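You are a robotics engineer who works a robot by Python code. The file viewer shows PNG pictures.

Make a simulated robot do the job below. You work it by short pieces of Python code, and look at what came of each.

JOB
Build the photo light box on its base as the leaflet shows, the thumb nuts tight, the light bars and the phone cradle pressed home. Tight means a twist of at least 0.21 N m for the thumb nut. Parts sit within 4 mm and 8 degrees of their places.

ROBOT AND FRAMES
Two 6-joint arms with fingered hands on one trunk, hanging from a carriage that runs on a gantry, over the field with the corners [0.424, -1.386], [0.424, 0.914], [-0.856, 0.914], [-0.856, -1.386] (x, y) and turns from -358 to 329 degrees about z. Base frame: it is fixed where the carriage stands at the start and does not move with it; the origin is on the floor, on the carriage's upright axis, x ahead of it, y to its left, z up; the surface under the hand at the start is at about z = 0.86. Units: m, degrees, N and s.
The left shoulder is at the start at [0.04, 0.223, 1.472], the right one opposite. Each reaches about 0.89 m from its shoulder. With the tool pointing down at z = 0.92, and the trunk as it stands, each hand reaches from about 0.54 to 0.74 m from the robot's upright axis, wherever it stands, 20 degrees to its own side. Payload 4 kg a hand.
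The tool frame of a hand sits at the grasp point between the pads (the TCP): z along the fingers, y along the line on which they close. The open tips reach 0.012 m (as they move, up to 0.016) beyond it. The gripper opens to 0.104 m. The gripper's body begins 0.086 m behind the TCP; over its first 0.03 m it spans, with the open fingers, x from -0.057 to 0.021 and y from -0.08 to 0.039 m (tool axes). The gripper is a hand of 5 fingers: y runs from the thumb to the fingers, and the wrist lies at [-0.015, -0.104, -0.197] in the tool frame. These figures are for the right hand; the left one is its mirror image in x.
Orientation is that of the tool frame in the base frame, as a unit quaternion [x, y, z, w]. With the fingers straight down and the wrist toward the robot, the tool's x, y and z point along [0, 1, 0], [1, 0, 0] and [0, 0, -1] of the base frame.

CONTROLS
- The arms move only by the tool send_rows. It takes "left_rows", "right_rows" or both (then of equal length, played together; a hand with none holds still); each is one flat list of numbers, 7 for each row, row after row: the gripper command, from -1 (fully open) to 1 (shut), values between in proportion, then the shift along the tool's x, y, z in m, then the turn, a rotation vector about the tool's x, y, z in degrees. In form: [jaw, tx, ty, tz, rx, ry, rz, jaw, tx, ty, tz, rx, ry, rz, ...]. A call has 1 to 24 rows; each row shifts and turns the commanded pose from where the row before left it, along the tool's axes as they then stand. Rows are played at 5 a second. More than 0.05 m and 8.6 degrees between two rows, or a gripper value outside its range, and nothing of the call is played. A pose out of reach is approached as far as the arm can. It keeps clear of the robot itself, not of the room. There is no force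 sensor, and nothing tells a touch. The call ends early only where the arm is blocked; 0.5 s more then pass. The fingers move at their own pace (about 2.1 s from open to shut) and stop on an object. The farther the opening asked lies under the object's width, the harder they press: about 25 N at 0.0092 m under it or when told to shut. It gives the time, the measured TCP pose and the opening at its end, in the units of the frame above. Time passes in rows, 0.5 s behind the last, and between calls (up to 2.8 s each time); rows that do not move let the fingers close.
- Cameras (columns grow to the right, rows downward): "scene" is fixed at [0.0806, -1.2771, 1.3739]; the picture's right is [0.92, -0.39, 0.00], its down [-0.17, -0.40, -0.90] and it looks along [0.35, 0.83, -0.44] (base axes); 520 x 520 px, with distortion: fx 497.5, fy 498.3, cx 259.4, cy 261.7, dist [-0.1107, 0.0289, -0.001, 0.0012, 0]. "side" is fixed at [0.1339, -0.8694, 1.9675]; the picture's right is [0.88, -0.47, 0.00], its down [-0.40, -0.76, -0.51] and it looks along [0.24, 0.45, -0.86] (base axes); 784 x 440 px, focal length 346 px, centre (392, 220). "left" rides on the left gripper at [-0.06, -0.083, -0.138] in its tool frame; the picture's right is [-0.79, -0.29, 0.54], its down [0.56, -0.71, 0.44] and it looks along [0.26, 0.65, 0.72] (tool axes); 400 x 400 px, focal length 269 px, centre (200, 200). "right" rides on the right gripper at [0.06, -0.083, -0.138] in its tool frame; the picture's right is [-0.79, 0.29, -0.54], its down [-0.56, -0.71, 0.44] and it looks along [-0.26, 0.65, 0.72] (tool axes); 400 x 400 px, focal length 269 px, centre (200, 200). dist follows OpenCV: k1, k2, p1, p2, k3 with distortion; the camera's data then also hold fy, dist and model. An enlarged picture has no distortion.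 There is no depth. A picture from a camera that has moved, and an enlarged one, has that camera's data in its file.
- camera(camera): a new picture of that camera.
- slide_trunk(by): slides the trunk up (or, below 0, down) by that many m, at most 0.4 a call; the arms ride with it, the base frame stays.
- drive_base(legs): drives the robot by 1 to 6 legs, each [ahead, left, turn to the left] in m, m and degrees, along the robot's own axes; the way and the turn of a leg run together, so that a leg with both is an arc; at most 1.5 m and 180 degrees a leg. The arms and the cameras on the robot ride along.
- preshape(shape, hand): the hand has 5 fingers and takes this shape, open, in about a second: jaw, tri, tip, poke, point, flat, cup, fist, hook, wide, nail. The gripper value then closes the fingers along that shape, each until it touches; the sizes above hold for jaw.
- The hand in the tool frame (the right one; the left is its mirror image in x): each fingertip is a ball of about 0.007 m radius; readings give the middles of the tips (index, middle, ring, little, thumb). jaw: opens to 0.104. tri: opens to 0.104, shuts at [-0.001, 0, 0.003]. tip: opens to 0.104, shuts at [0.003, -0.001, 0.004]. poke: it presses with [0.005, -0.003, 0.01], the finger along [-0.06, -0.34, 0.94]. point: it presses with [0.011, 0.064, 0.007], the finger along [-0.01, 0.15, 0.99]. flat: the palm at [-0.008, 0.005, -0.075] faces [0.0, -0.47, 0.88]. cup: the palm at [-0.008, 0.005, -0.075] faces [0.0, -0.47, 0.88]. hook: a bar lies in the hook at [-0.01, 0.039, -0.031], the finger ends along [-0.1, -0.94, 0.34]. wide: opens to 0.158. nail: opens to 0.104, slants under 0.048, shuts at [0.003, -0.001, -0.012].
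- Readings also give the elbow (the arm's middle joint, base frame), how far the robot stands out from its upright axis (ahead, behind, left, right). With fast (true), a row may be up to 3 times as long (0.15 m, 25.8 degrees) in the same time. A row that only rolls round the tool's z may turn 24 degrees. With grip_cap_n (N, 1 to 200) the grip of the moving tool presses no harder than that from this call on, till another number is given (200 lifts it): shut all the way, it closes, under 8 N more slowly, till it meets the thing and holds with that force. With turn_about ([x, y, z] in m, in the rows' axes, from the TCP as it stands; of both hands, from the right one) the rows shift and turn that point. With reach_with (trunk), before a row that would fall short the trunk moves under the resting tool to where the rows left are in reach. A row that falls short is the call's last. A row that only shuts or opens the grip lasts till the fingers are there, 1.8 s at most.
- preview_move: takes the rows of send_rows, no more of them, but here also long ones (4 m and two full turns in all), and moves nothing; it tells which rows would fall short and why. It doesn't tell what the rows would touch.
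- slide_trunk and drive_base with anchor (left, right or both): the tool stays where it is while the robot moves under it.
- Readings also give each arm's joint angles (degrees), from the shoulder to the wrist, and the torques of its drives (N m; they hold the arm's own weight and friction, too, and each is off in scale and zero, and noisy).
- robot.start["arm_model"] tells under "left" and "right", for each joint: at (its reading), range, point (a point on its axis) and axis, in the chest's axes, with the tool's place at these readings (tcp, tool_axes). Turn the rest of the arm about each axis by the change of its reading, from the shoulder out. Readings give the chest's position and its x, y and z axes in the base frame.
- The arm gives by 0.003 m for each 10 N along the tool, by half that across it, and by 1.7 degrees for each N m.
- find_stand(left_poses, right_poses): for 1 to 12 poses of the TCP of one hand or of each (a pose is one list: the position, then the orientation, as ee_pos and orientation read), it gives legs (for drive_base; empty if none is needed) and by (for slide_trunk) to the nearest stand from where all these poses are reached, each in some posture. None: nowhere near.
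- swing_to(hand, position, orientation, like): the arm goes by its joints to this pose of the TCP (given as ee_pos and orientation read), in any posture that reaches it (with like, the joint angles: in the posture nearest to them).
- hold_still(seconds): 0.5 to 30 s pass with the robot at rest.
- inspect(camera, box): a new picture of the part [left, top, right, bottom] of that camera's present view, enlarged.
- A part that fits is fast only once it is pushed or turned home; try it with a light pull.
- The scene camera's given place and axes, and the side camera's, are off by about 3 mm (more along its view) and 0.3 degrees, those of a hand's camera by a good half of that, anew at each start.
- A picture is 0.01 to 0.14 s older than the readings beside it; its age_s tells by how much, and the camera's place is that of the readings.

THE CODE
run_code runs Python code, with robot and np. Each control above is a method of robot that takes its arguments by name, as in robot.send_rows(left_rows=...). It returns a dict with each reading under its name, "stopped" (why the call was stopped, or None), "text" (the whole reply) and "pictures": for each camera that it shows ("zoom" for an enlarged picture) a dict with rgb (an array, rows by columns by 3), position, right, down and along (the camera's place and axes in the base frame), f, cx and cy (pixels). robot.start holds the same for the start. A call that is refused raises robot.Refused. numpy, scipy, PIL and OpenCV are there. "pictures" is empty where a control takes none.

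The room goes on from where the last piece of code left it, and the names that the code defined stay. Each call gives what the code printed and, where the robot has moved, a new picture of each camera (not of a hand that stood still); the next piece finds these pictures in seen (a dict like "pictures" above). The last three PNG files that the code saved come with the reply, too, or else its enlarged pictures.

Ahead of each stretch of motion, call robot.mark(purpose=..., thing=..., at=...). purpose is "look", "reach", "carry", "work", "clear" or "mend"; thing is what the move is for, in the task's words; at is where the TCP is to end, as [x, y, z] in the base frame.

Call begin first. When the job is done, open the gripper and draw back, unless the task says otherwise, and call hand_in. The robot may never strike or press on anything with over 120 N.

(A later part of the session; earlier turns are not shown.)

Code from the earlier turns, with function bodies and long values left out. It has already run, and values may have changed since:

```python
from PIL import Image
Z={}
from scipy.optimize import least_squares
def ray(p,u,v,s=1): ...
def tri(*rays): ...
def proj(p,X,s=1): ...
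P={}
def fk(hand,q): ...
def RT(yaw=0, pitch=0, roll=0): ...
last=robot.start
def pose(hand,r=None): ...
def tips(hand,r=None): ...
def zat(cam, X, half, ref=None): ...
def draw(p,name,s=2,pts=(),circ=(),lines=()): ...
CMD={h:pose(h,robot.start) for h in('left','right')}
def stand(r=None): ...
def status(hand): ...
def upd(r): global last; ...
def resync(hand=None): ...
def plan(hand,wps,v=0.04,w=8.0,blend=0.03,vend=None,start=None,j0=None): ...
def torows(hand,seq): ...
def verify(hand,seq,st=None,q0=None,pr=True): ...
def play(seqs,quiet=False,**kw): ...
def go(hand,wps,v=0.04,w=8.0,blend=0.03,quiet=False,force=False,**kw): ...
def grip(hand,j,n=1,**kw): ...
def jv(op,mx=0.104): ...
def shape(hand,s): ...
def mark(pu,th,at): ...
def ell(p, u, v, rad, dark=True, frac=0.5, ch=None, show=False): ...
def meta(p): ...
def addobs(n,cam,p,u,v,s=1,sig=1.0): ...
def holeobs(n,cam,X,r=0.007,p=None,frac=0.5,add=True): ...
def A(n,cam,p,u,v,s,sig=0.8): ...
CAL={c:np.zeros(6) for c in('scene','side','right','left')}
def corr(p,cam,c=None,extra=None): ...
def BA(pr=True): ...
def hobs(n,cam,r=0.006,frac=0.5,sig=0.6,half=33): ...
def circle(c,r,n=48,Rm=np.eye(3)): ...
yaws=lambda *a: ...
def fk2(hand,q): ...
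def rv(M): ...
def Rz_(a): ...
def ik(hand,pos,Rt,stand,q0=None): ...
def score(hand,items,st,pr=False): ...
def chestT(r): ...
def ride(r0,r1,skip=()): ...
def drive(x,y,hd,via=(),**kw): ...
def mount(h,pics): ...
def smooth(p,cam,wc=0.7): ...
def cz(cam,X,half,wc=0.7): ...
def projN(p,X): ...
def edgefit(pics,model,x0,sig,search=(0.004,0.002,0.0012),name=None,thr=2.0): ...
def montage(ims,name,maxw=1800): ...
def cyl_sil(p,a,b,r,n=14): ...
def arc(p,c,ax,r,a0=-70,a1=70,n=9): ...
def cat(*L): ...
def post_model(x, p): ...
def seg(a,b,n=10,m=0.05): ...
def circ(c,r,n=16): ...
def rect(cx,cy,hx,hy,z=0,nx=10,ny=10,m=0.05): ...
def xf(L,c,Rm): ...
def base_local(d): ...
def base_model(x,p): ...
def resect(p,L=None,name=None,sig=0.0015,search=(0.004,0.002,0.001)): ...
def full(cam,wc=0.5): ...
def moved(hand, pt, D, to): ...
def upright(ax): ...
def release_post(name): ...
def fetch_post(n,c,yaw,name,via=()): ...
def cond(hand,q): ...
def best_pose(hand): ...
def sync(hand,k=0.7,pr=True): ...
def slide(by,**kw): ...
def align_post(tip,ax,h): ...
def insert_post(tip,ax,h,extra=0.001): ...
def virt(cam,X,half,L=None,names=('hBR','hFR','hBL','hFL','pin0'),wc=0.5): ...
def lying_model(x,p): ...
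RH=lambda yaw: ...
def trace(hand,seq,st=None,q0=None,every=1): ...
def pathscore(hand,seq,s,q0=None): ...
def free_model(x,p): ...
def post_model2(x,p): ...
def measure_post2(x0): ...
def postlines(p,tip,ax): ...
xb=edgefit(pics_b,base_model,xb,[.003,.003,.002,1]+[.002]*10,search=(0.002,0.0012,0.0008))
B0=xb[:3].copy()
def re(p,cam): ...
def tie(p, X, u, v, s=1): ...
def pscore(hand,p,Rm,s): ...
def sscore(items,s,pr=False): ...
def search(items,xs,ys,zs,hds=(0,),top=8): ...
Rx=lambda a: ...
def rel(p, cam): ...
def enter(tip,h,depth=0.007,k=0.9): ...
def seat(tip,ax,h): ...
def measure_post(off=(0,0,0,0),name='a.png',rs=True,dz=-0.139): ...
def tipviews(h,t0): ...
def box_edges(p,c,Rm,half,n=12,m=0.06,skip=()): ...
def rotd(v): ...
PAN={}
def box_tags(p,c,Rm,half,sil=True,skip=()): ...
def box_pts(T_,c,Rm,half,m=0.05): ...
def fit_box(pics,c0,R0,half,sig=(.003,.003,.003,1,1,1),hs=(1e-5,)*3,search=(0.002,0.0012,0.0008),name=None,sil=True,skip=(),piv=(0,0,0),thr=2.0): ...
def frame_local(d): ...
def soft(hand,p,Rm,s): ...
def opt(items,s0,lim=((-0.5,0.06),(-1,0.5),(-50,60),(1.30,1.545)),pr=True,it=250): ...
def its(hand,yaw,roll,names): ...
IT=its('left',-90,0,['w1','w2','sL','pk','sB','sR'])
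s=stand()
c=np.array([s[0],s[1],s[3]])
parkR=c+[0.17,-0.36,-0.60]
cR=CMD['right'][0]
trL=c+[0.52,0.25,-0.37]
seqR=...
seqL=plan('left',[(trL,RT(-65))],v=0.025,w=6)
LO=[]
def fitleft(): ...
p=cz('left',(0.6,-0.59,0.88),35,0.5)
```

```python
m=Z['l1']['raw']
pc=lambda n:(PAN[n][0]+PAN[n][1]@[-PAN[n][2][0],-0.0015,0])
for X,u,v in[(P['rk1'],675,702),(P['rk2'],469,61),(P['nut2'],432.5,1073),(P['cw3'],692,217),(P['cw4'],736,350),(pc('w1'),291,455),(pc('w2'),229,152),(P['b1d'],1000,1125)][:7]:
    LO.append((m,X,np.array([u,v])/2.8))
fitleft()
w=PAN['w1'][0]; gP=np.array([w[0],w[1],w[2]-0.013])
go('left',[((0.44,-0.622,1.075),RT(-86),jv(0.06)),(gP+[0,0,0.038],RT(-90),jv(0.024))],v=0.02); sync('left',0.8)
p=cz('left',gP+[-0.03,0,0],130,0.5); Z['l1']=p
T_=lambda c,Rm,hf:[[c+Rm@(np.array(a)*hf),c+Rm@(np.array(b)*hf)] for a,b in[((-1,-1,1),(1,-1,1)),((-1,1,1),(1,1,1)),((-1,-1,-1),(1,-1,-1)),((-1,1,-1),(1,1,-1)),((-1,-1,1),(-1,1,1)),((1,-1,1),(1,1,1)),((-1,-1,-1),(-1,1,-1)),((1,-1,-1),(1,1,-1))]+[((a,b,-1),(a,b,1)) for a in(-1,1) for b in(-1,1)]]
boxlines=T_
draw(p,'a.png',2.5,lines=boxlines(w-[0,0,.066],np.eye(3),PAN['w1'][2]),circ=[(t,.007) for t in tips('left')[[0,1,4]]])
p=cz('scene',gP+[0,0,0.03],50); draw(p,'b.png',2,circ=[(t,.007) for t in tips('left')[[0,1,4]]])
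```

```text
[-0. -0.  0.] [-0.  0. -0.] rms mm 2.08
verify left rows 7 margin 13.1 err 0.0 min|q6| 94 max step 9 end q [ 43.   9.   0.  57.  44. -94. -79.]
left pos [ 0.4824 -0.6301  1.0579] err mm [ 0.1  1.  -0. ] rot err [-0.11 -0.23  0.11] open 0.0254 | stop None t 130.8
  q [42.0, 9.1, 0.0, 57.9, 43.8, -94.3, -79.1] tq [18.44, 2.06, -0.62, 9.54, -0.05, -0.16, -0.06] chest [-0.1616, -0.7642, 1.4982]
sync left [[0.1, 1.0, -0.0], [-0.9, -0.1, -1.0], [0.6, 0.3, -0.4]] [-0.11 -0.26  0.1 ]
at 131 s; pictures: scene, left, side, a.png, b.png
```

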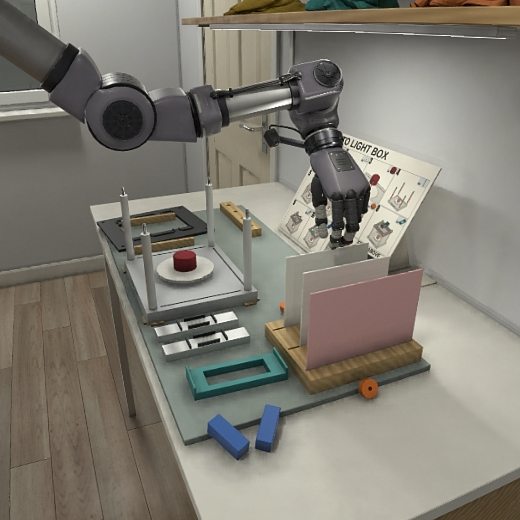

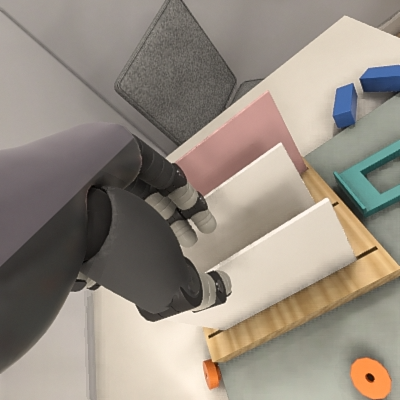

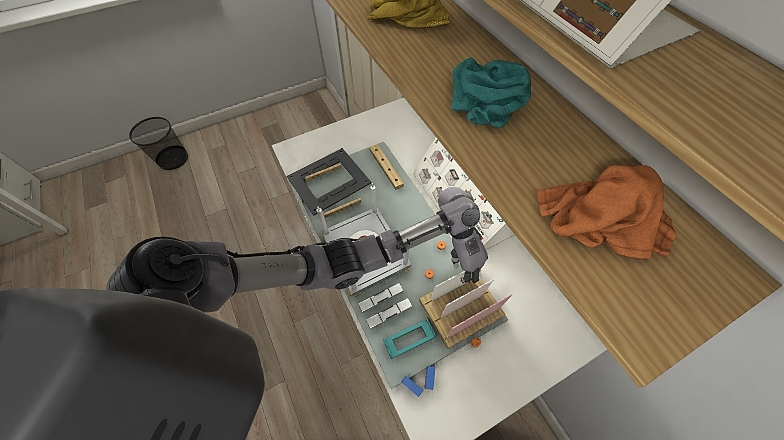

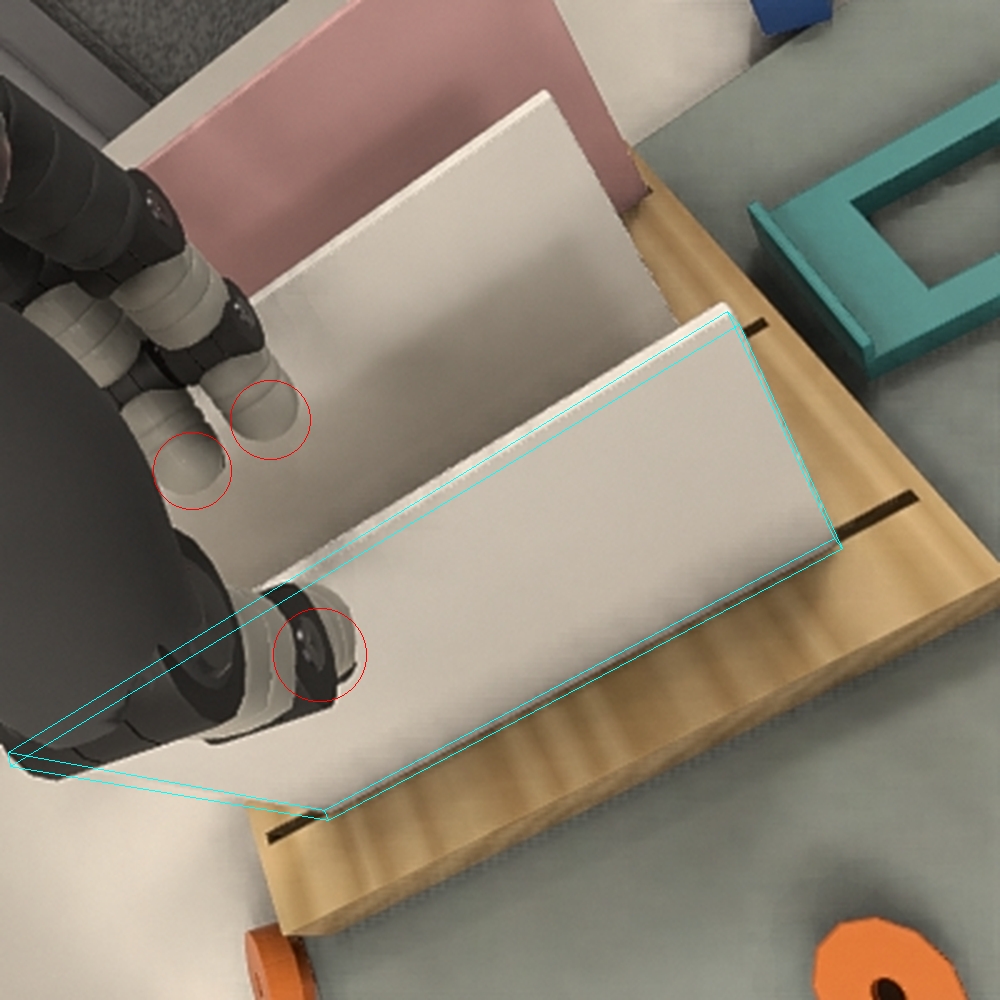

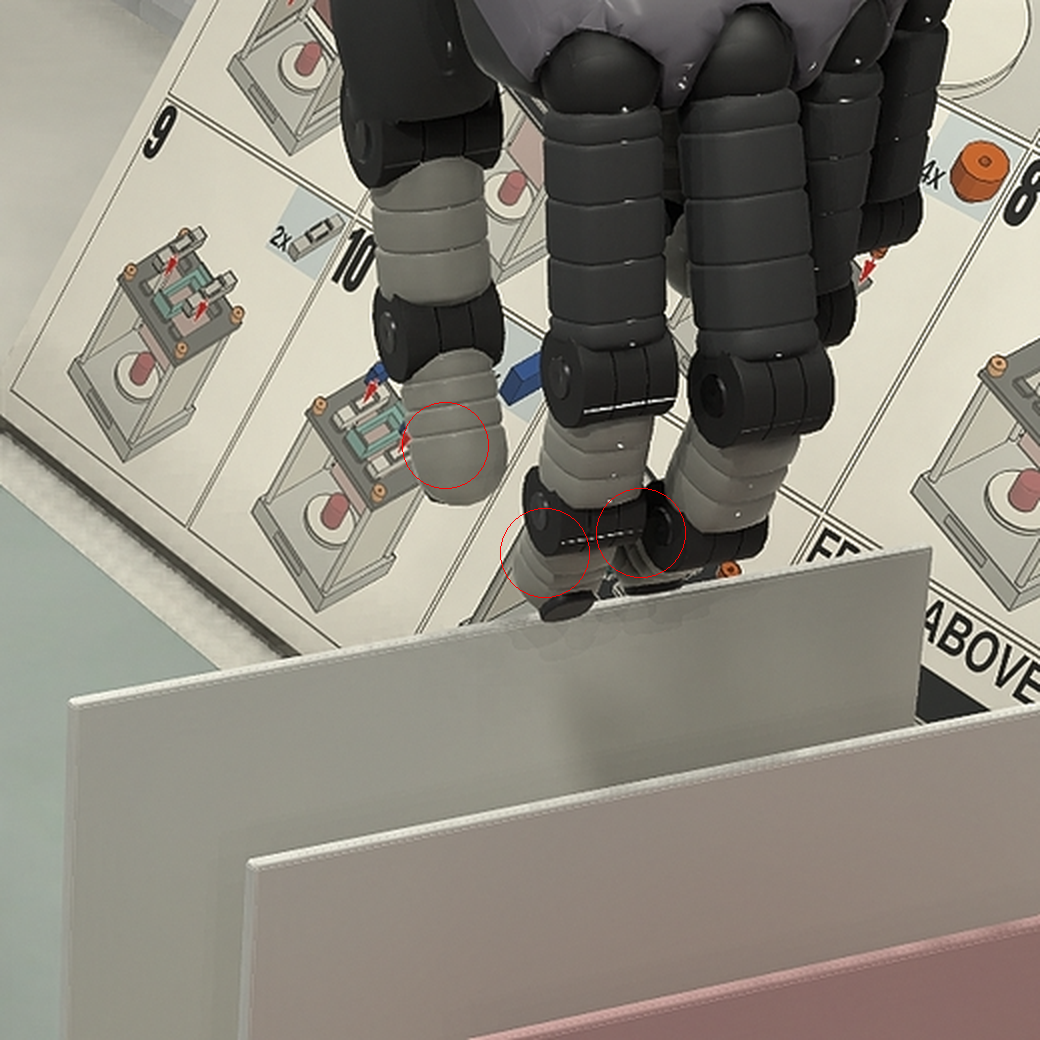

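```python
m=Z['l1']['raw']
for X,u,v in[(pc('w1'),725,302),(pc('w2'),545,89),(P['cw3'],850,203),(P['cw4'],929,290),(P['nut2'],889,993)]: LO.append((m,X,np.array([u,v])/2.5))
CAL['left']=np.zeros(6); fitleft()
go('left',[(gP,RT(-90),jv(0.018))],v=0.015,quiet=True)
grip('left',1.0,2,grip_cap_n=18); print(last['left_fingertips'])
mark('carry','first white panel',(0.303,-0.246,1.03))
go('left',[(gP+[0,0,0.032],)],v=0.01); sync('left',0.6); print(last['left_fingertips'])
p=cz('scene',gP+[-0.02,0,-0.03],85); Z['s2']=p; draw(p,'a.png',2)
p=cz('left',gP+[-0.03,0,-0.03],130,0.5); Z['l1']=p; draw(p,'b.png',2.5)
```

```text
[ 0.1  1.5 -1.4] [-0.12  0.01 -0.02] rms mm 0.43
left pos [ 0.4822 -0.6314  1.0203] err mm [-0.1 -0.3  0.4] rot err [-0.23 -0.11  0.11] open 0.0 | stop None t 134.0
  q [43.4, 8.6, 0.0, 48.7, 43.2, -88.7, -84.3] tq [19.65, 2.54, -0.52, 9.48, -0.07, -0.08, 0.06] chest [-0.1617, -0.7643, 1.4982]
[[-0.006, 0.0054, 0.0031], [0.01, 0.0045, 0.004], [0.0267, -0.0063, -0.0633], [0.0419, -0.0102, -0.0668], [0.0003, -0.0075, 0.0021]]
verify left rows 5 margin 21.5 err 0.0 min|q6| 89 max step 2 end q [ 43.   9.   0.  56.  44. -94. -80.]
left pos [ 0.4835 -0.6323  1.0527] err mm [ 1.2 -1.2  0.8] rot err [ 0.23  0.23 -0.  ] open 0.0 | stop None t 135.4
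  q [42.9, 9.0, 0.0, 55.6, 43.5, -93.8, -79.9] tq [18.57, 2.39, -1.23, 9.8, -0.07, -0.09, 0.06] chest [-0.1617, -0.7643, 1.4982]
sync left [[1.2, -1.2, 0.8], [0.1, 0.4, 1.1], [-0.4, -0.1, 0.7]] [ 0.07  0.27 -0.  ]
[[-0.0063, 0.0058, 0.0039], [0.01, 0.0045, 0.004], [0.0271, -0.0038, -0.0668], [0.0433, -0.0071, -0.0702], [0.0003, -0.0075, 0.0021]]
at 135 s; pictures: scene, left, side, a.png, b.png
```

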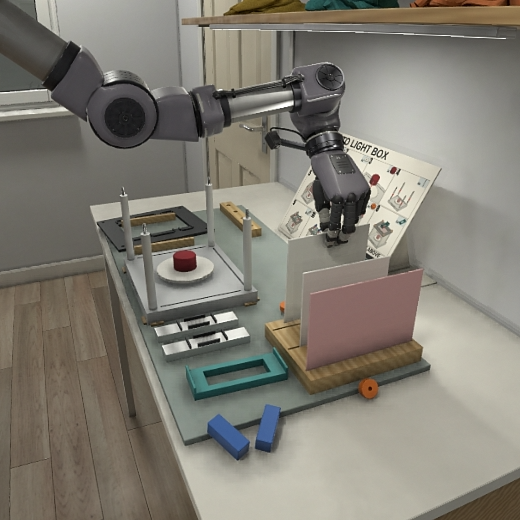

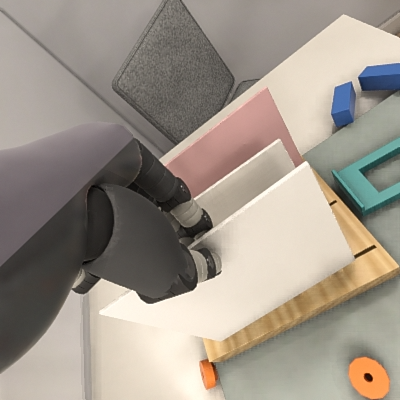

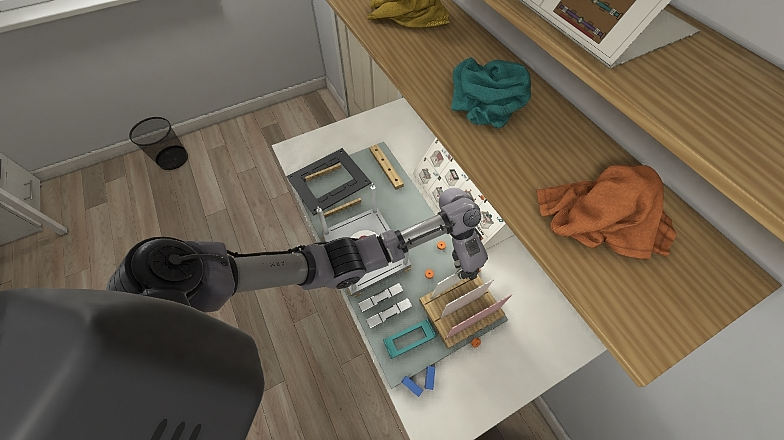

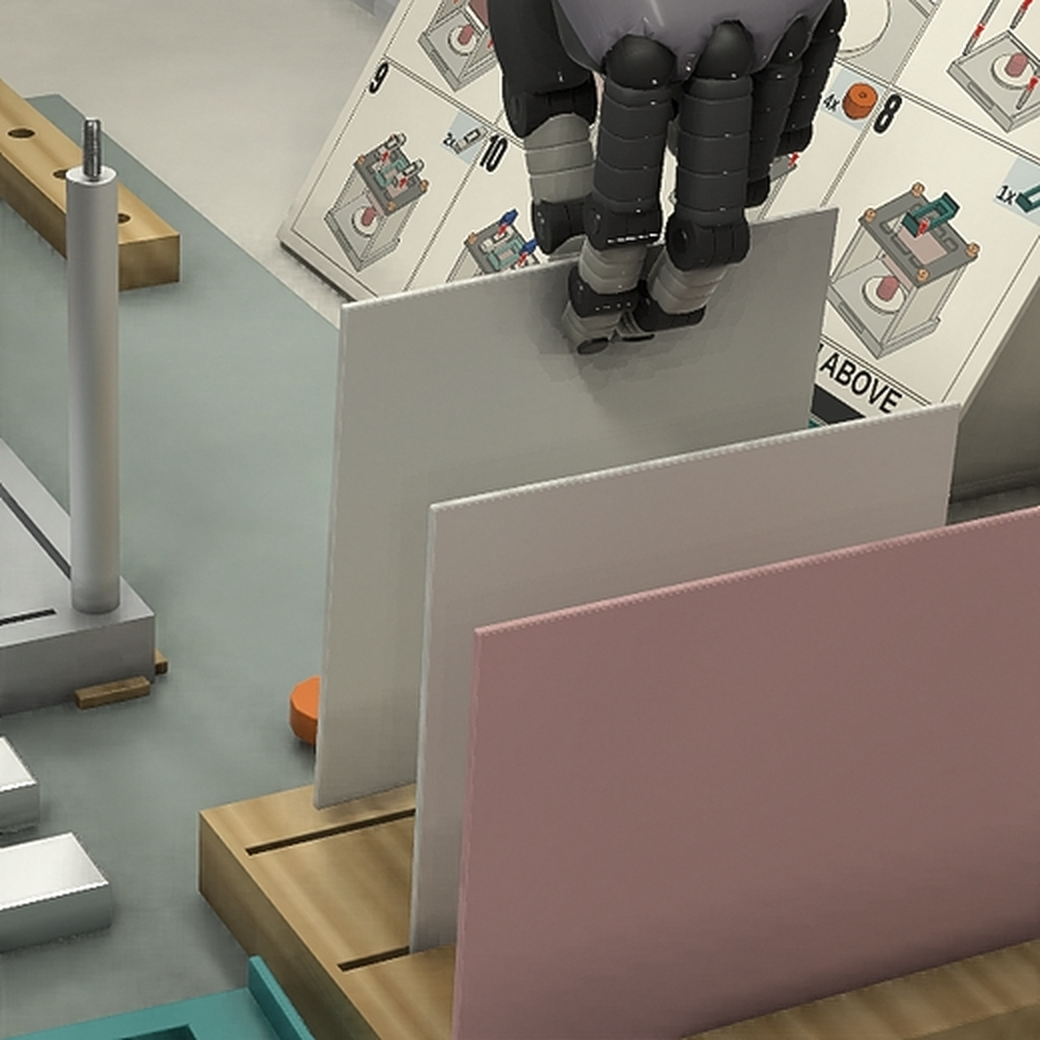

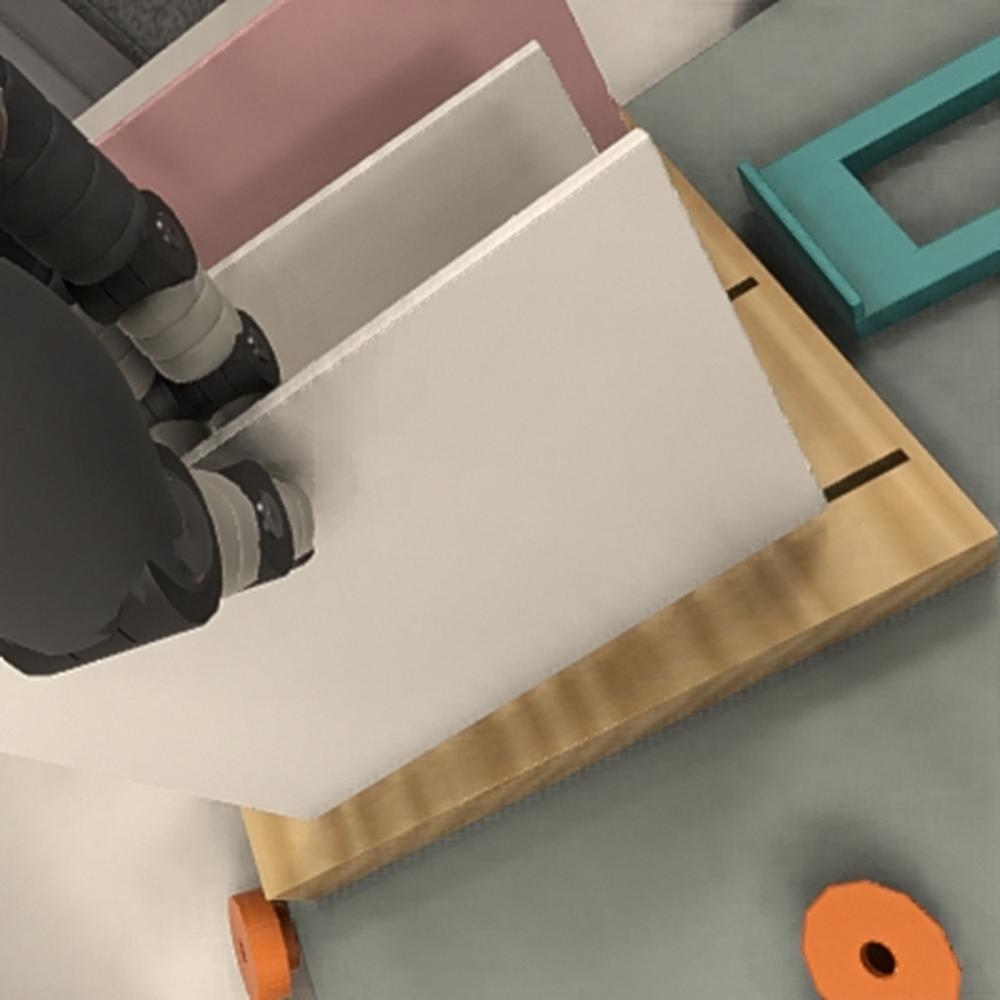

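```python
print(tri(ray(Z['s2'],316,808,2),ray(Z['l1'],828,506,2.5)),tri(ray(Z['s2'],342,308,2),ray(Z['l1'],643,132,2.5)))
Xb=tri(ray(Z['s2'],316,808,2),ray(Z['l1'],828,506,2.5))[0]; Xt=tri(ray(Z['s2'],342,308,2),ray(Z['l1'],643,132,2.5))[0]; H0=np.linalg.norm(Xt-Xb); print(H0)
R0_=rotd([np.degrees((Xb[1]-Xt[1])/H0),0,0]); cc=(Xt+Xb)/2+[0.0795,0,0]
pics=[Z['s2'],cz('side',cc,40),cz('left',cc+[0,0,0.03],170,0.5)]
c,Rm,hf=fit_box(pics,cc,R0_,[0.0795,0.0015,H0/2],sig=(.003,.003,.003,2,2,3),hs=(1e-5,1e-5,.002),search=(0.004,0.002,0.001),name='a.png'); print(c,np.degrees(rv(Rm)),hf)
p_,R_=CMD['left']; print('in tool',R_.T@(c-p_))
```

```text
(array([ 0.4038, -0.6276,  0.9063]), [0.0006, 0.0006]) (array([ 0.4032, -0.6371,  1.0654]), [0.0, 0.0])
0.15934283046862274
  edges 43 / 76 inl 22 med mm 0.37
  edges 57 / 76 inl 44 med mm 0.17
  edges 48 / 76 inl 27 med mm 0.31
[ 0.4833 -0.6311  0.9808] [2.5995 0.8384 0.2061] [0.0795 0.0015 0.0829]
in tool [ 0.001  -0.0001  0.0716]
at 135 s; pictures: a.png
```

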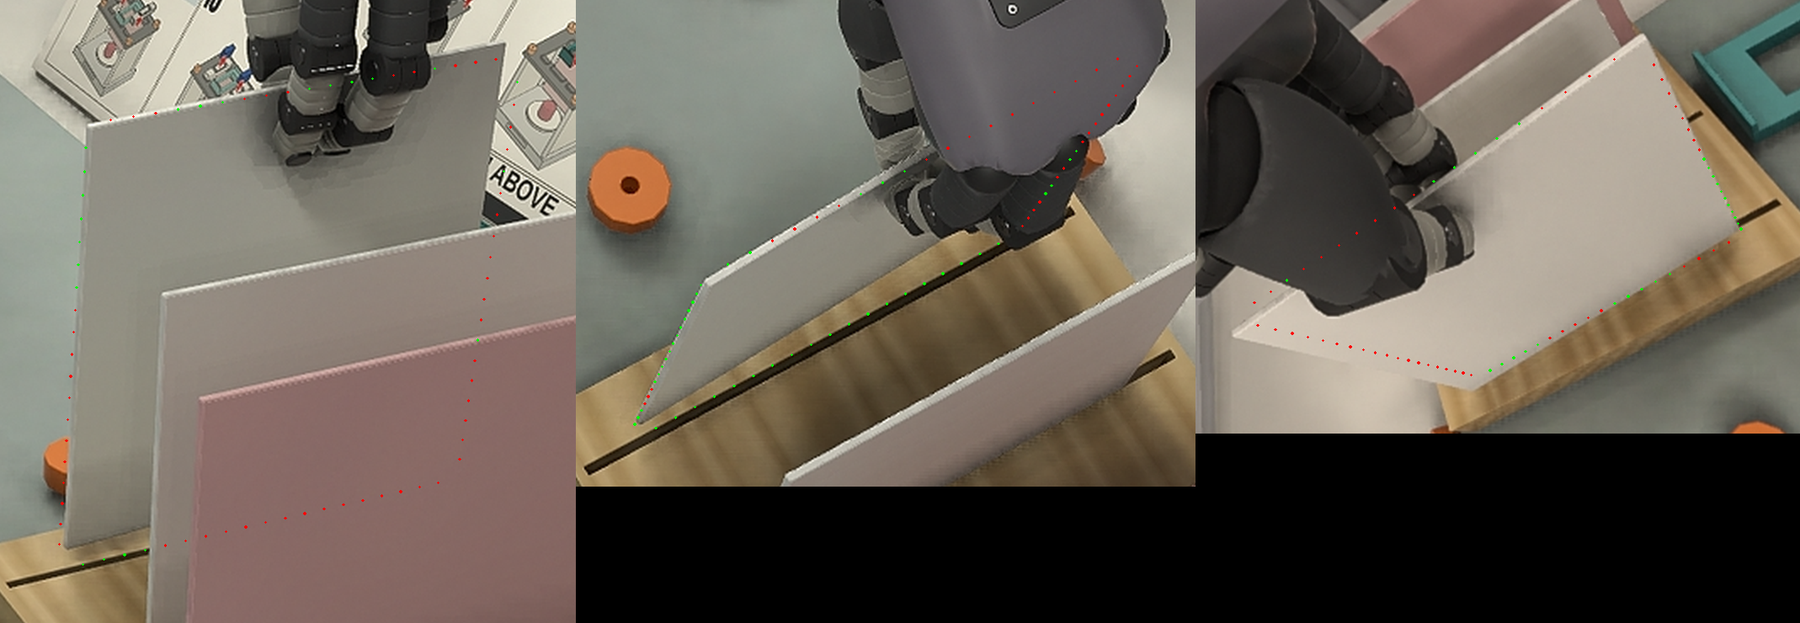

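```python
R0_=Rz_(4)@rotd([3.4,0,0]); cc=(Xt+Xb)/2+R0_@[0.0795,0,0]
c,Rm,hf=fit_box(pics,cc,R0_,[0.0795,0.0015,0.0795],sig=(.002,.002,.002,1,1,2),hs=(1e-5,1e-5,.001),search=(0.003,0.0015,0.001),name='a.png'); print(c,np.degrees(rv(Rm)),hf)
p_,R_=CMD['left']; HELD=(R_.T@(c-p_),R_.T@Rm); print('in tool',HELD[0])
```

```text
edges 47 / 76 inl 22 med mm 0.48
  edges 51 / 76 inl 47 med mm 0.09
  edges 66 / 76 inl 61 med mm 0.1
[ 0.4829 -0.6273  0.9881] [3.4766 0.1087 3.1091] [0.0795 0.0015 0.0779]
in tool [ 0.0006 -0.0039  0.0643]
at 135 s; pictures: a.png
```

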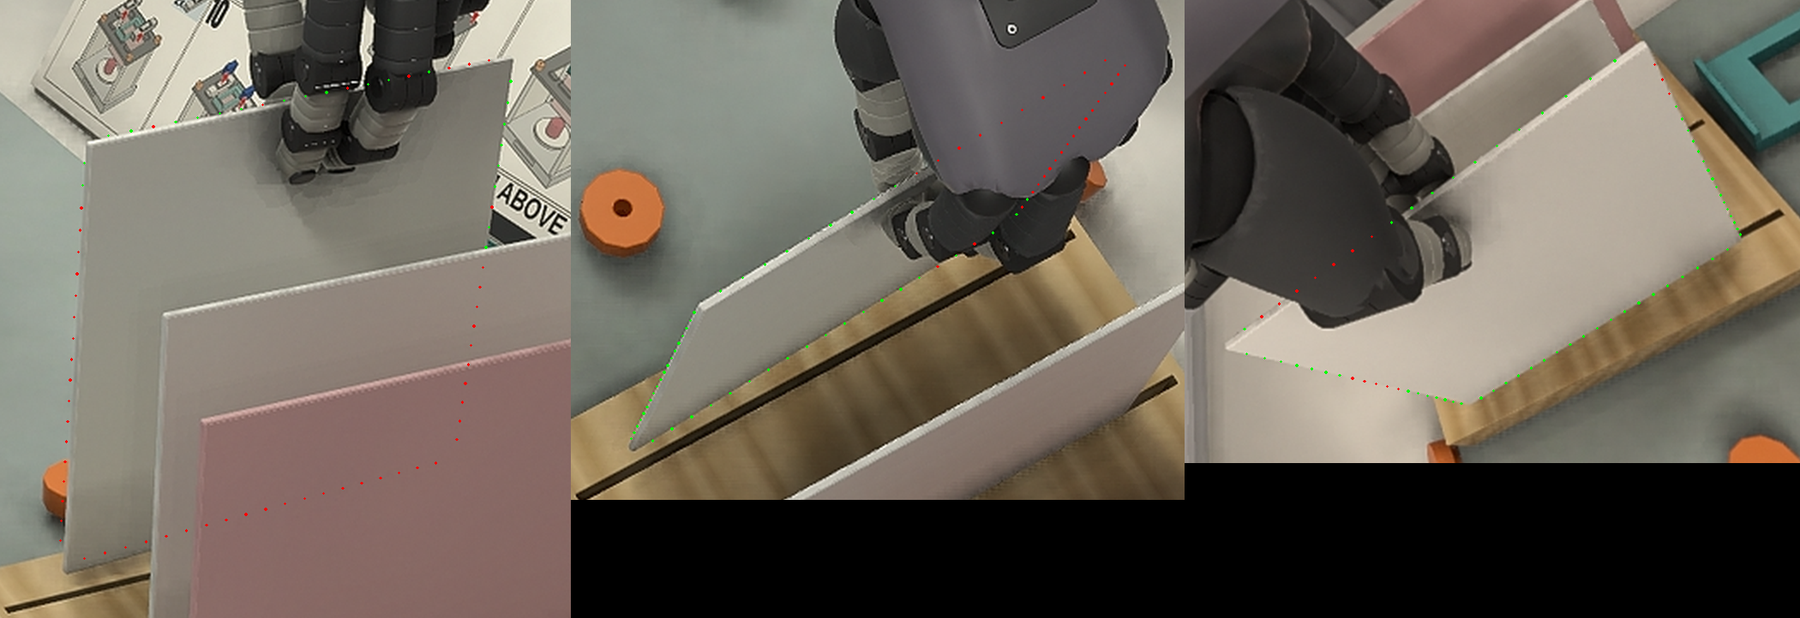

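```python
HH=0.079
def hold_pose(c,Rm,H=None):
    H=H or HELD; Rh=Rm@H[1].T; return np.array(c)-Rh@H[0],Rh
RB=Rz_(xb[3])
SL={'L':(B0+RB@[0,xb[12],0],RB),'R':(B0+RB@[0,-xb[12],0],RB),'B':(B0+RB@[xb[13],0,0],RB@Rz_(90))}
sl,Rs=SL['L']
W=[hold_pose((0.40,-0.60,0.925+HH),Rs),hold_pose((sl[0],-0.555,0.962+HH),Rs),hold_pose((sl[0],-0.43,0.962+HH),Rs),hold_pose((sl[0],-0.30,0.962+HH),Rs),hold_pose((sl[0],sl[1],sl[2]+0.012+HH),Rs)]
seq=plan('left',[W[0]+(None,0.025),W[1]+(None,0.025),W[2]+(None,0.025),W[3]+(None,0.03),W[4]+(None,0.018)],blend=0.025); assert verify('left',seq)[0]
play({'left':seq}); sync('left',0.6)
def meas_panel(hw,name='a.png',free=False,search=(0.003,0.0015,0.001),H=None,use=(0,1,2)):
    p_,R_=CMD['left']; H=H or HELD; c0=p_+R_@H[0]; R0=R_@H[1]
    f=cz('left',c0+[0,0,0.0],190,0.5); f2=resect(cz('left',c0-[0,0,HH],130,0.5),sig=0.001,name='b.png'); f['position']=f2['position']
    pics=[cz('scene',c0,62),cz('side',c0,36),f,f2]
    pics=[pics[i] for i in use]+([f2] if 2 in use else [])
    c,Rm,hf=fit_box(pics,c0,R0,[hw,0.0015,HH],sig=(.002,.002,.002,1,1,1.5),hs=(1e-5,1e-5,.001 if free else 1e-5),search=search,name=name)
    print('ends along/across/up mm',[np.round(Rs.T@(c+Rm@[a*hw,0,-hf[2]]-sl)*1e3,1).tolist() for a in(-1,1)],'rot',np.round(np.degrees(rv(Rs.T@Rm)),2),hf)
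    return c,Rm,hf,pics
c,Rm,hf,pics=meas_panel(0.0795,free=True)
```

```text
verify left rows 23 margin 12.6 err 0.0 min|q6| 83 max step 9 end q [  15.   56.    0.   57.   92.  -99. -108.]
left pos [ 0.3036 -0.2452  1.0526] err mm [ 1.3  1.  -0.2] rot err [ 0.22  0.17 -0.04] open 0.0 | stop None t 140.4
  q [15.8, 56.2, 0.0, 56.3, 91.4, -99.6, -107.9] tq [9.88, 14.13, -1.32, 5.83, -0.12, -0.47, -0.01] chest [-0.1617, -0.7643, 1.4982]
sync left [[1.3, 1.0, -0.2], [0.1, 1.4, 0.2], [0.4, 2.4, -1.2]] [ 0.14  0.16 -0.07]
  edges 202 / 292 inl 146 med mm 0.19
  resect shift mm [ 0.49 -1.47 -0.78]
  edges 72 / 76 inl 55 med mm 0.27
  edges 72 / 76 inl 59 med mm 0.14
  edges 72 / 76 inl 55 med mm 0.21
  edges 63 / 76 inl 52 med mm 0.13
ends along/across/up mm [[-78.0, 1.2, 10.0], [81.0, 3.1, 10.2]] rot [ 0.61 -0.08  0.67] [0.0795 0.0015 0.0791]
at 140 s; pictures: scene, left, side, b.png, a.png
```

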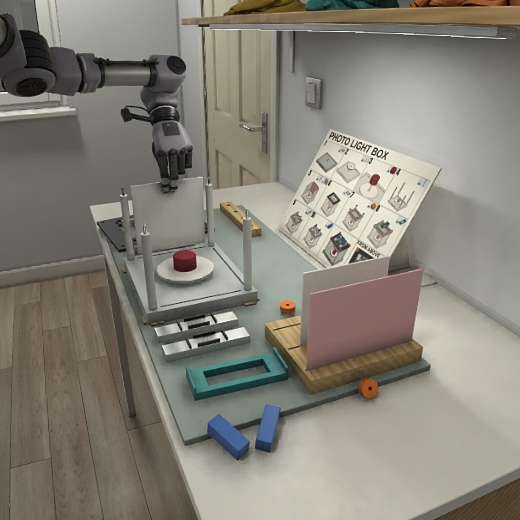

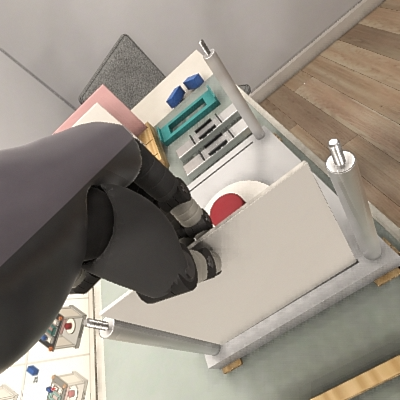

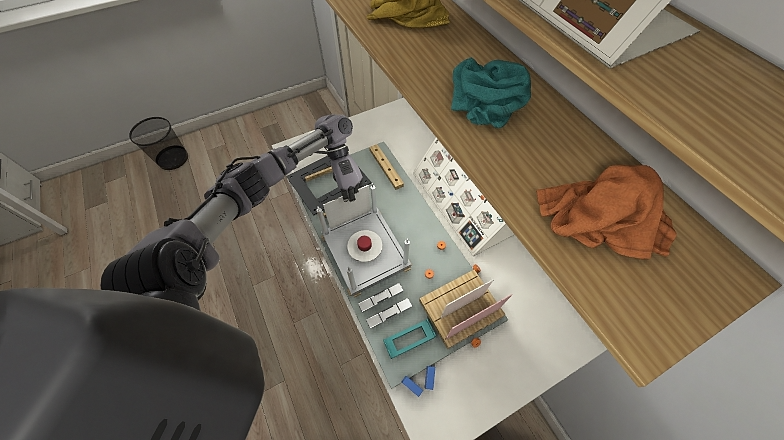

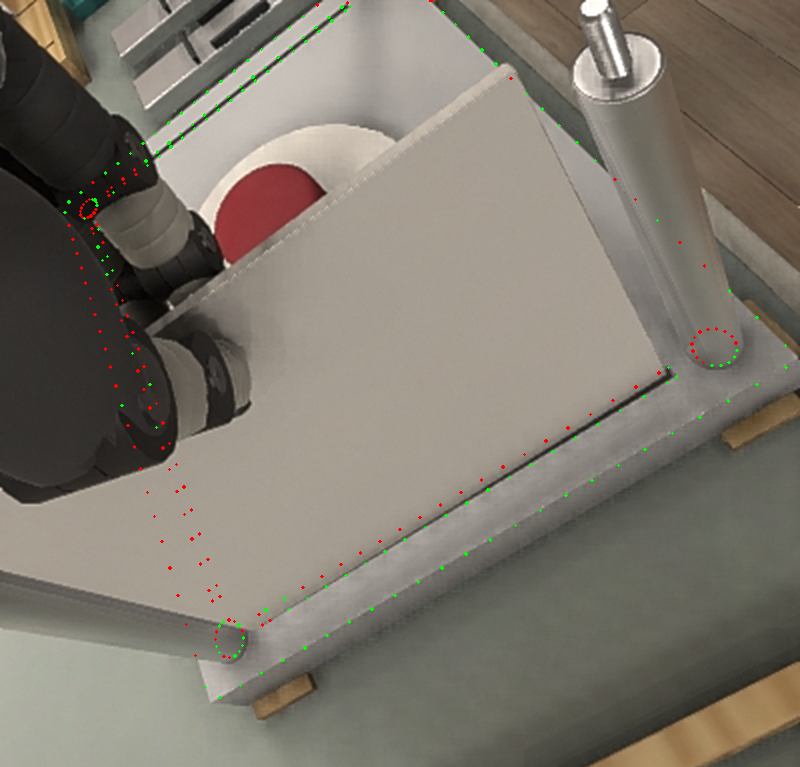

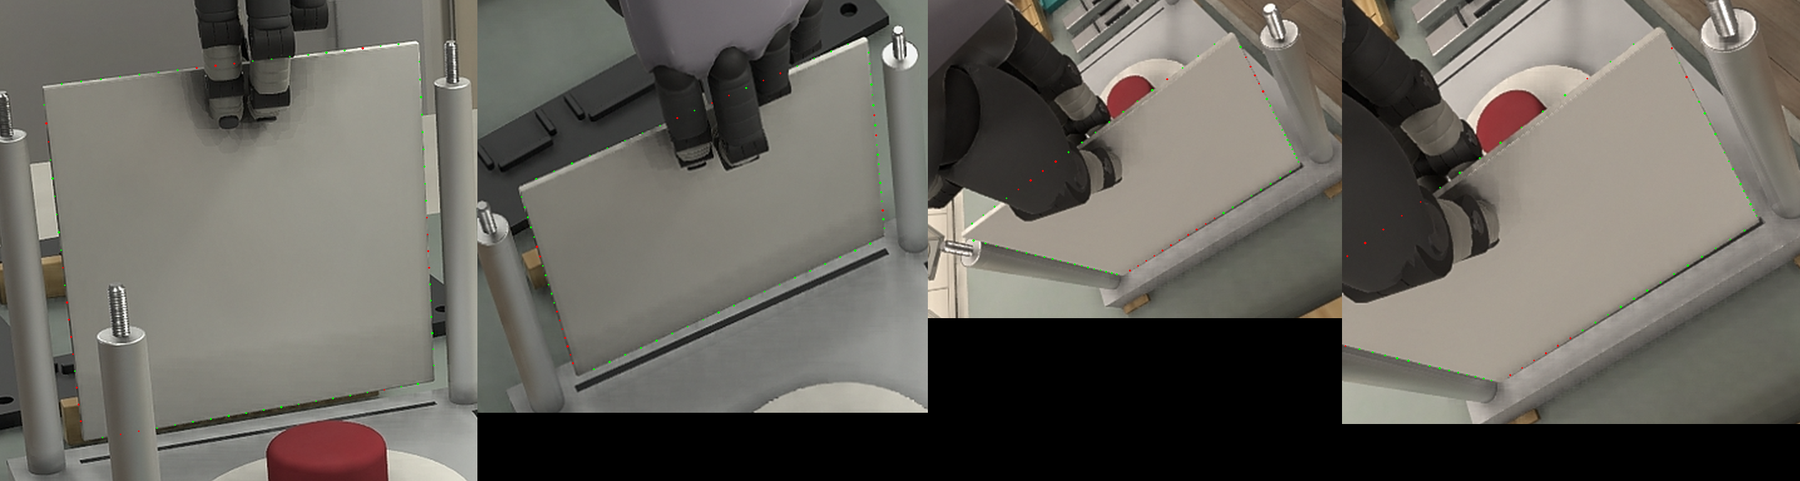

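```python
def adj_panel(c,Rm,z,v=0.004,d=(0,0,0),k=1.0):
    global HELD
    p_,R_=CMD['left']; HELD=(R_.T@(c-p_),R_.T@Rm)
    pt,Rt=hold_pose(sl+[0,0,z+HH]+Rs@np.array(d,float),Rs)
    go('left',[(pt,Rt)],v=v,w=2,quiet=True)
def corner_views(hw,c,Rm,name='c.png'):
    ims=[]
    for cam,half,s in(('side',9,1.1),('left',22,1.3),('scene',16,1.0)):
        row=[]
        for a in(-1,1):
            X=sl+Rs@[a*(hw-0.005),0,0.003]; p=cz(cam,X,half,0.5)
            if cam=='left': p['position']=pics[-1]['position']
            im=draw(p,None,s); 
            if cam=='side': im=im.crop((im.width//2-260,im.height//2-240,im.width//2+260,im.height//2+240))
            row.append(im)
        ims.append(row)
    W=Image.new('RGB',(1580,1040))
    for i,row in enumerate(ims):
        for j,im in enumerate(row): W.paste(im,(i*527,j*520))
    W.save(name)
adj_panel(c,Rm,0.0018)
c,Rm,hf,pics=meas_panel(0.0795,search=(0.0015,0.001,0.0007)); corner_views(0.0795,c,Rm)
```

```text
edges 185 / 292 inl 161 med mm 0.16
  resect shift mm [ 1.46 -0.83 -1.79]
  edges 73 / 76 inl 64 med mm 0.14
  edges 69 / 76 inl 60 med mm 0.15
  edges 72 / 76 inl 71 med mm 0.05
  edges 61 / 76 inl 60 med mm 0.06
ends along/across/up mm [[-78.0, 0.3, 0.8], [81.0, 1.1, 1.7]] rot [ 0.28 -0.33  0.29] [0.0795 0.0015 0.0791]
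at 141 s; pictures: scene, left, side, b.png, a.png, c.png
```

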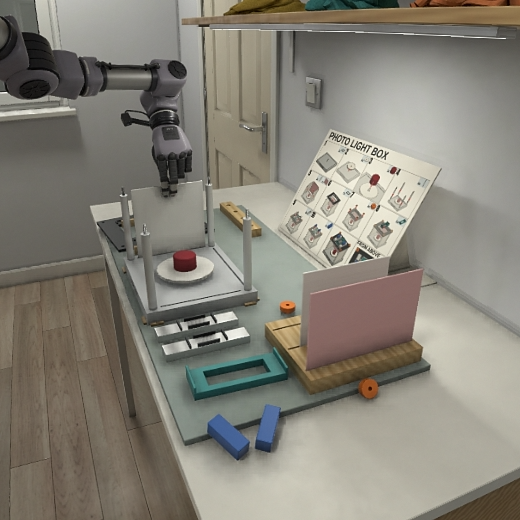

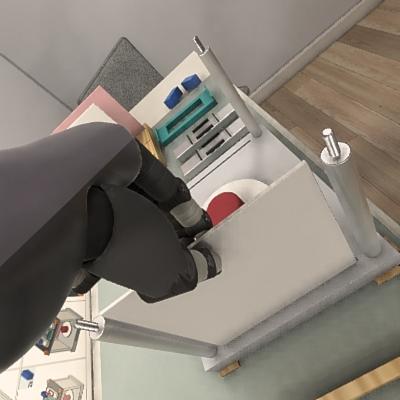

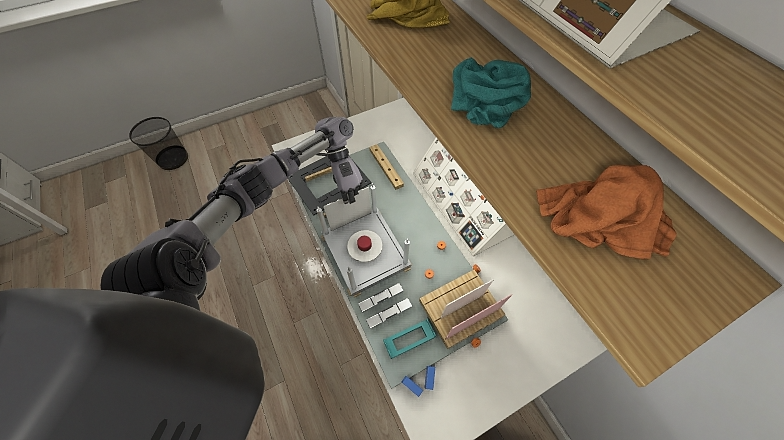

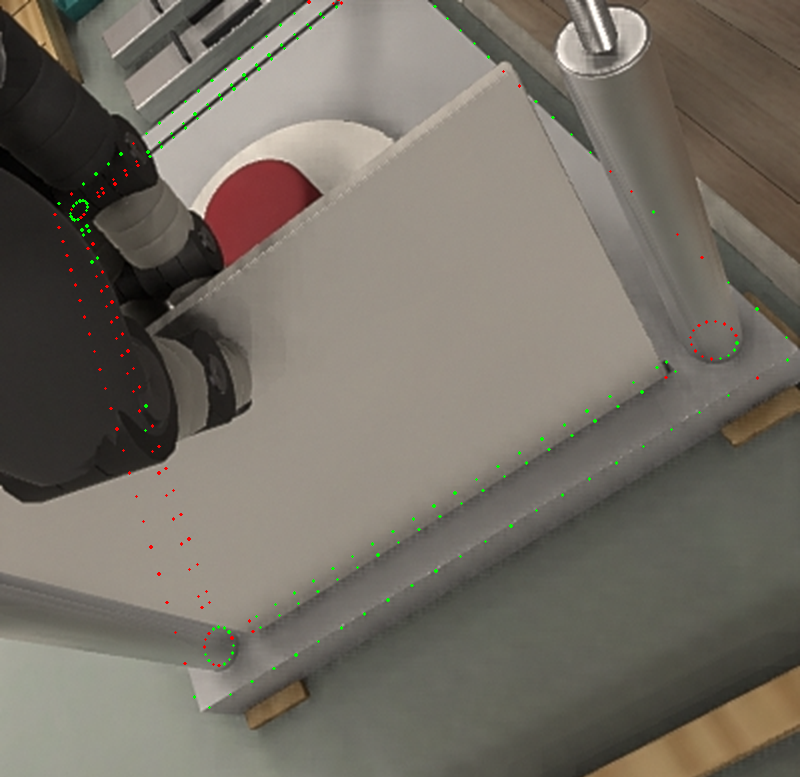

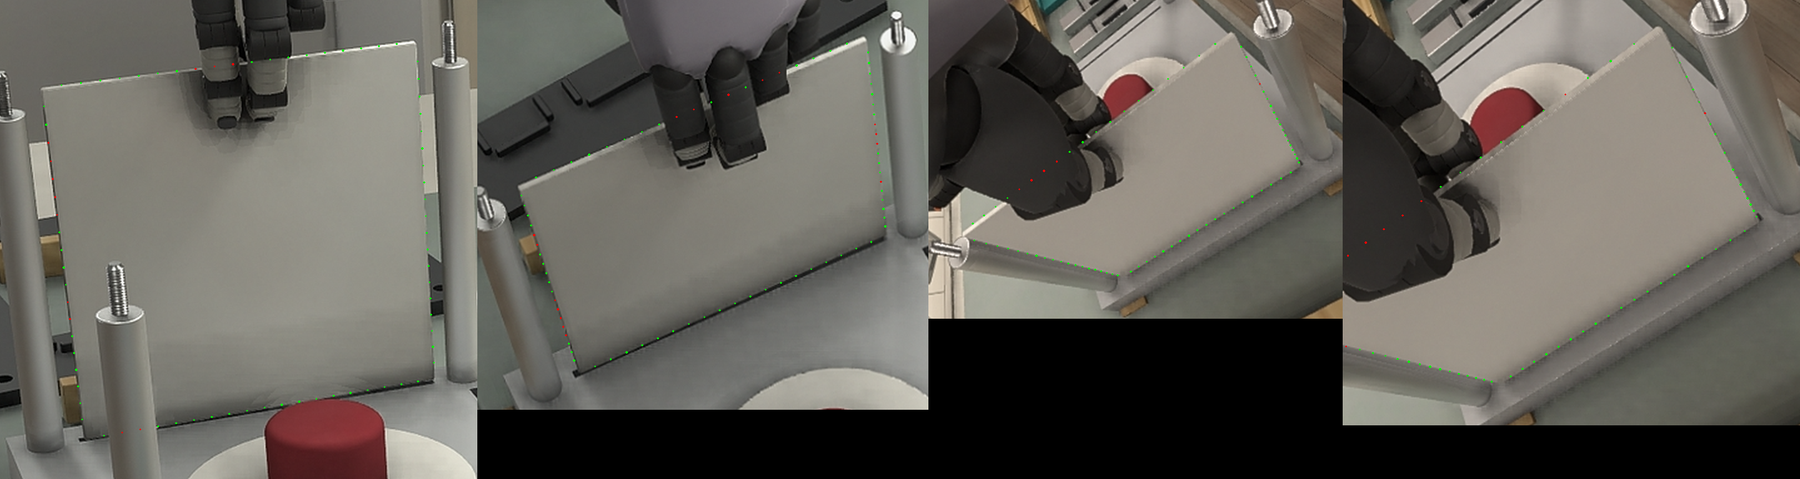

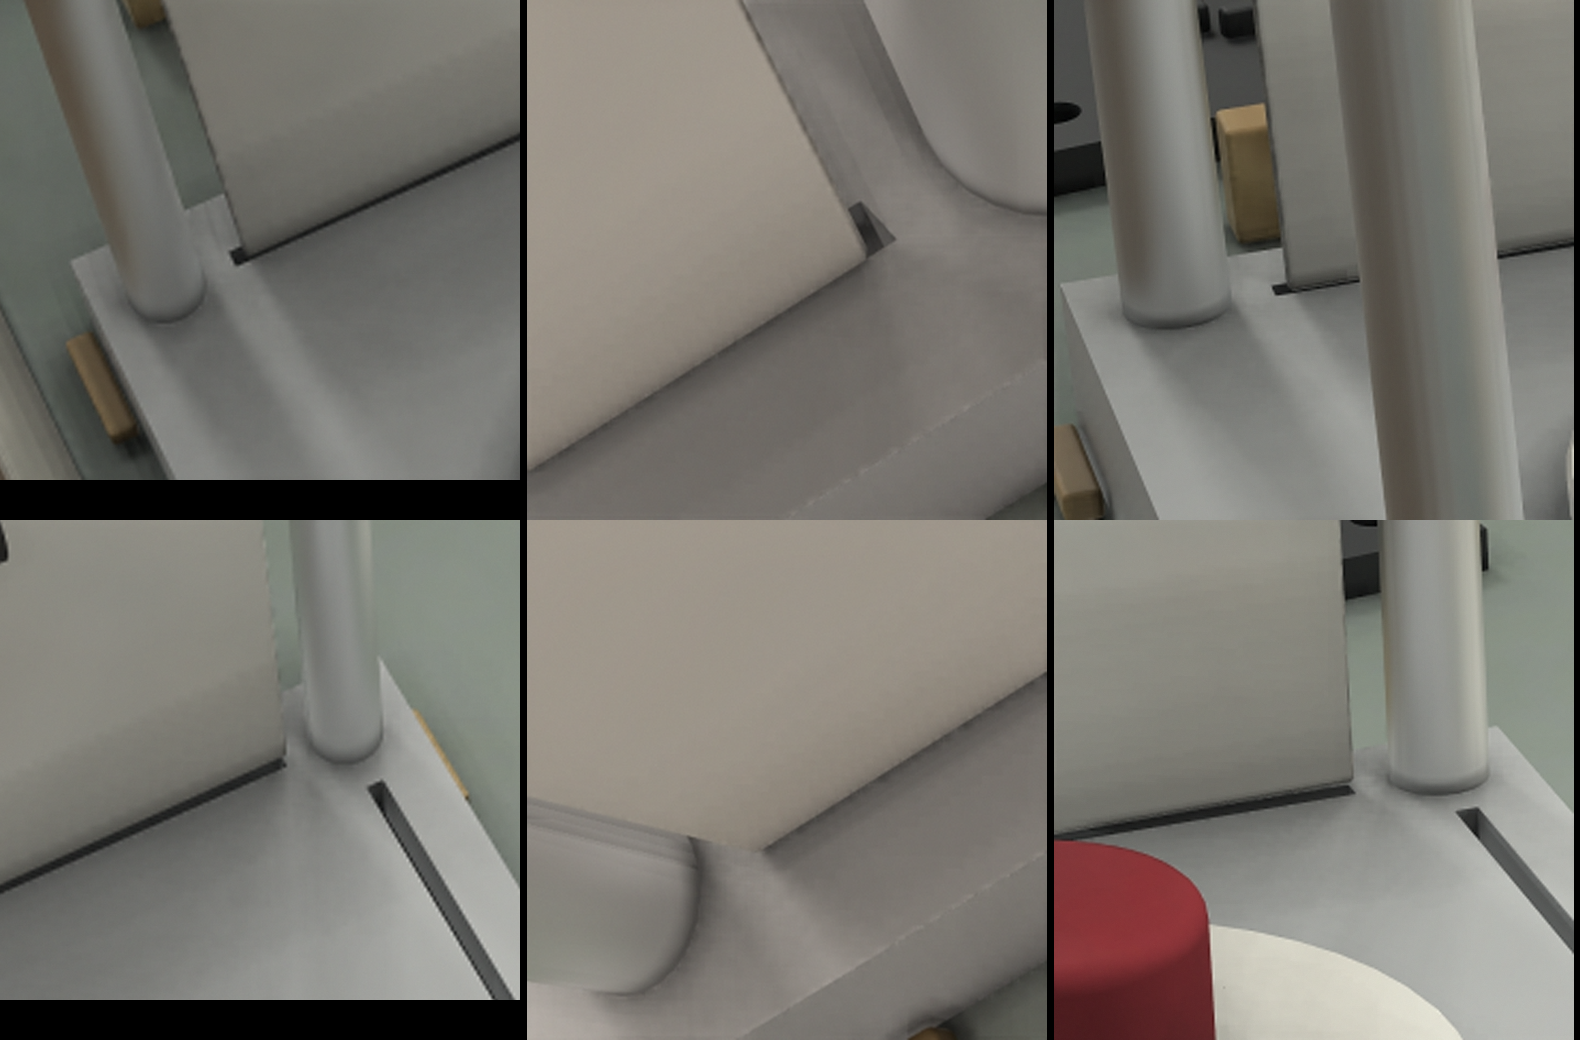

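```python
adj_panel(c,Rm,0.0012)
c,Rm,hf,pics=meas_panel(0.0795,search=(0.0015,0.001,0.0007),name=None); corner_views(0.0795,c,Rm)
```

```text
edges 181 / 292 inl 157 med mm 0.19
  resect shift mm [ 1.75 -0.87 -1.96]
  edges 74 / 76 inl 63 med mm 0.2
  edges 64 / 76 inl 51 med mm 0.26
  edges 72 / 76 inl 72 med mm 0.07
  edges 63 / 76 inl 60 med mm 0.09
ends along/across/up mm [[-78.3, -1.3, 1.1], [80.6, 0.2, 2.2]] rot [-0.25 -0.39  0.57] [0.0795 0.0015 0.079 ]
at 142 s; pictures: scene, side, b.png, c.png
```

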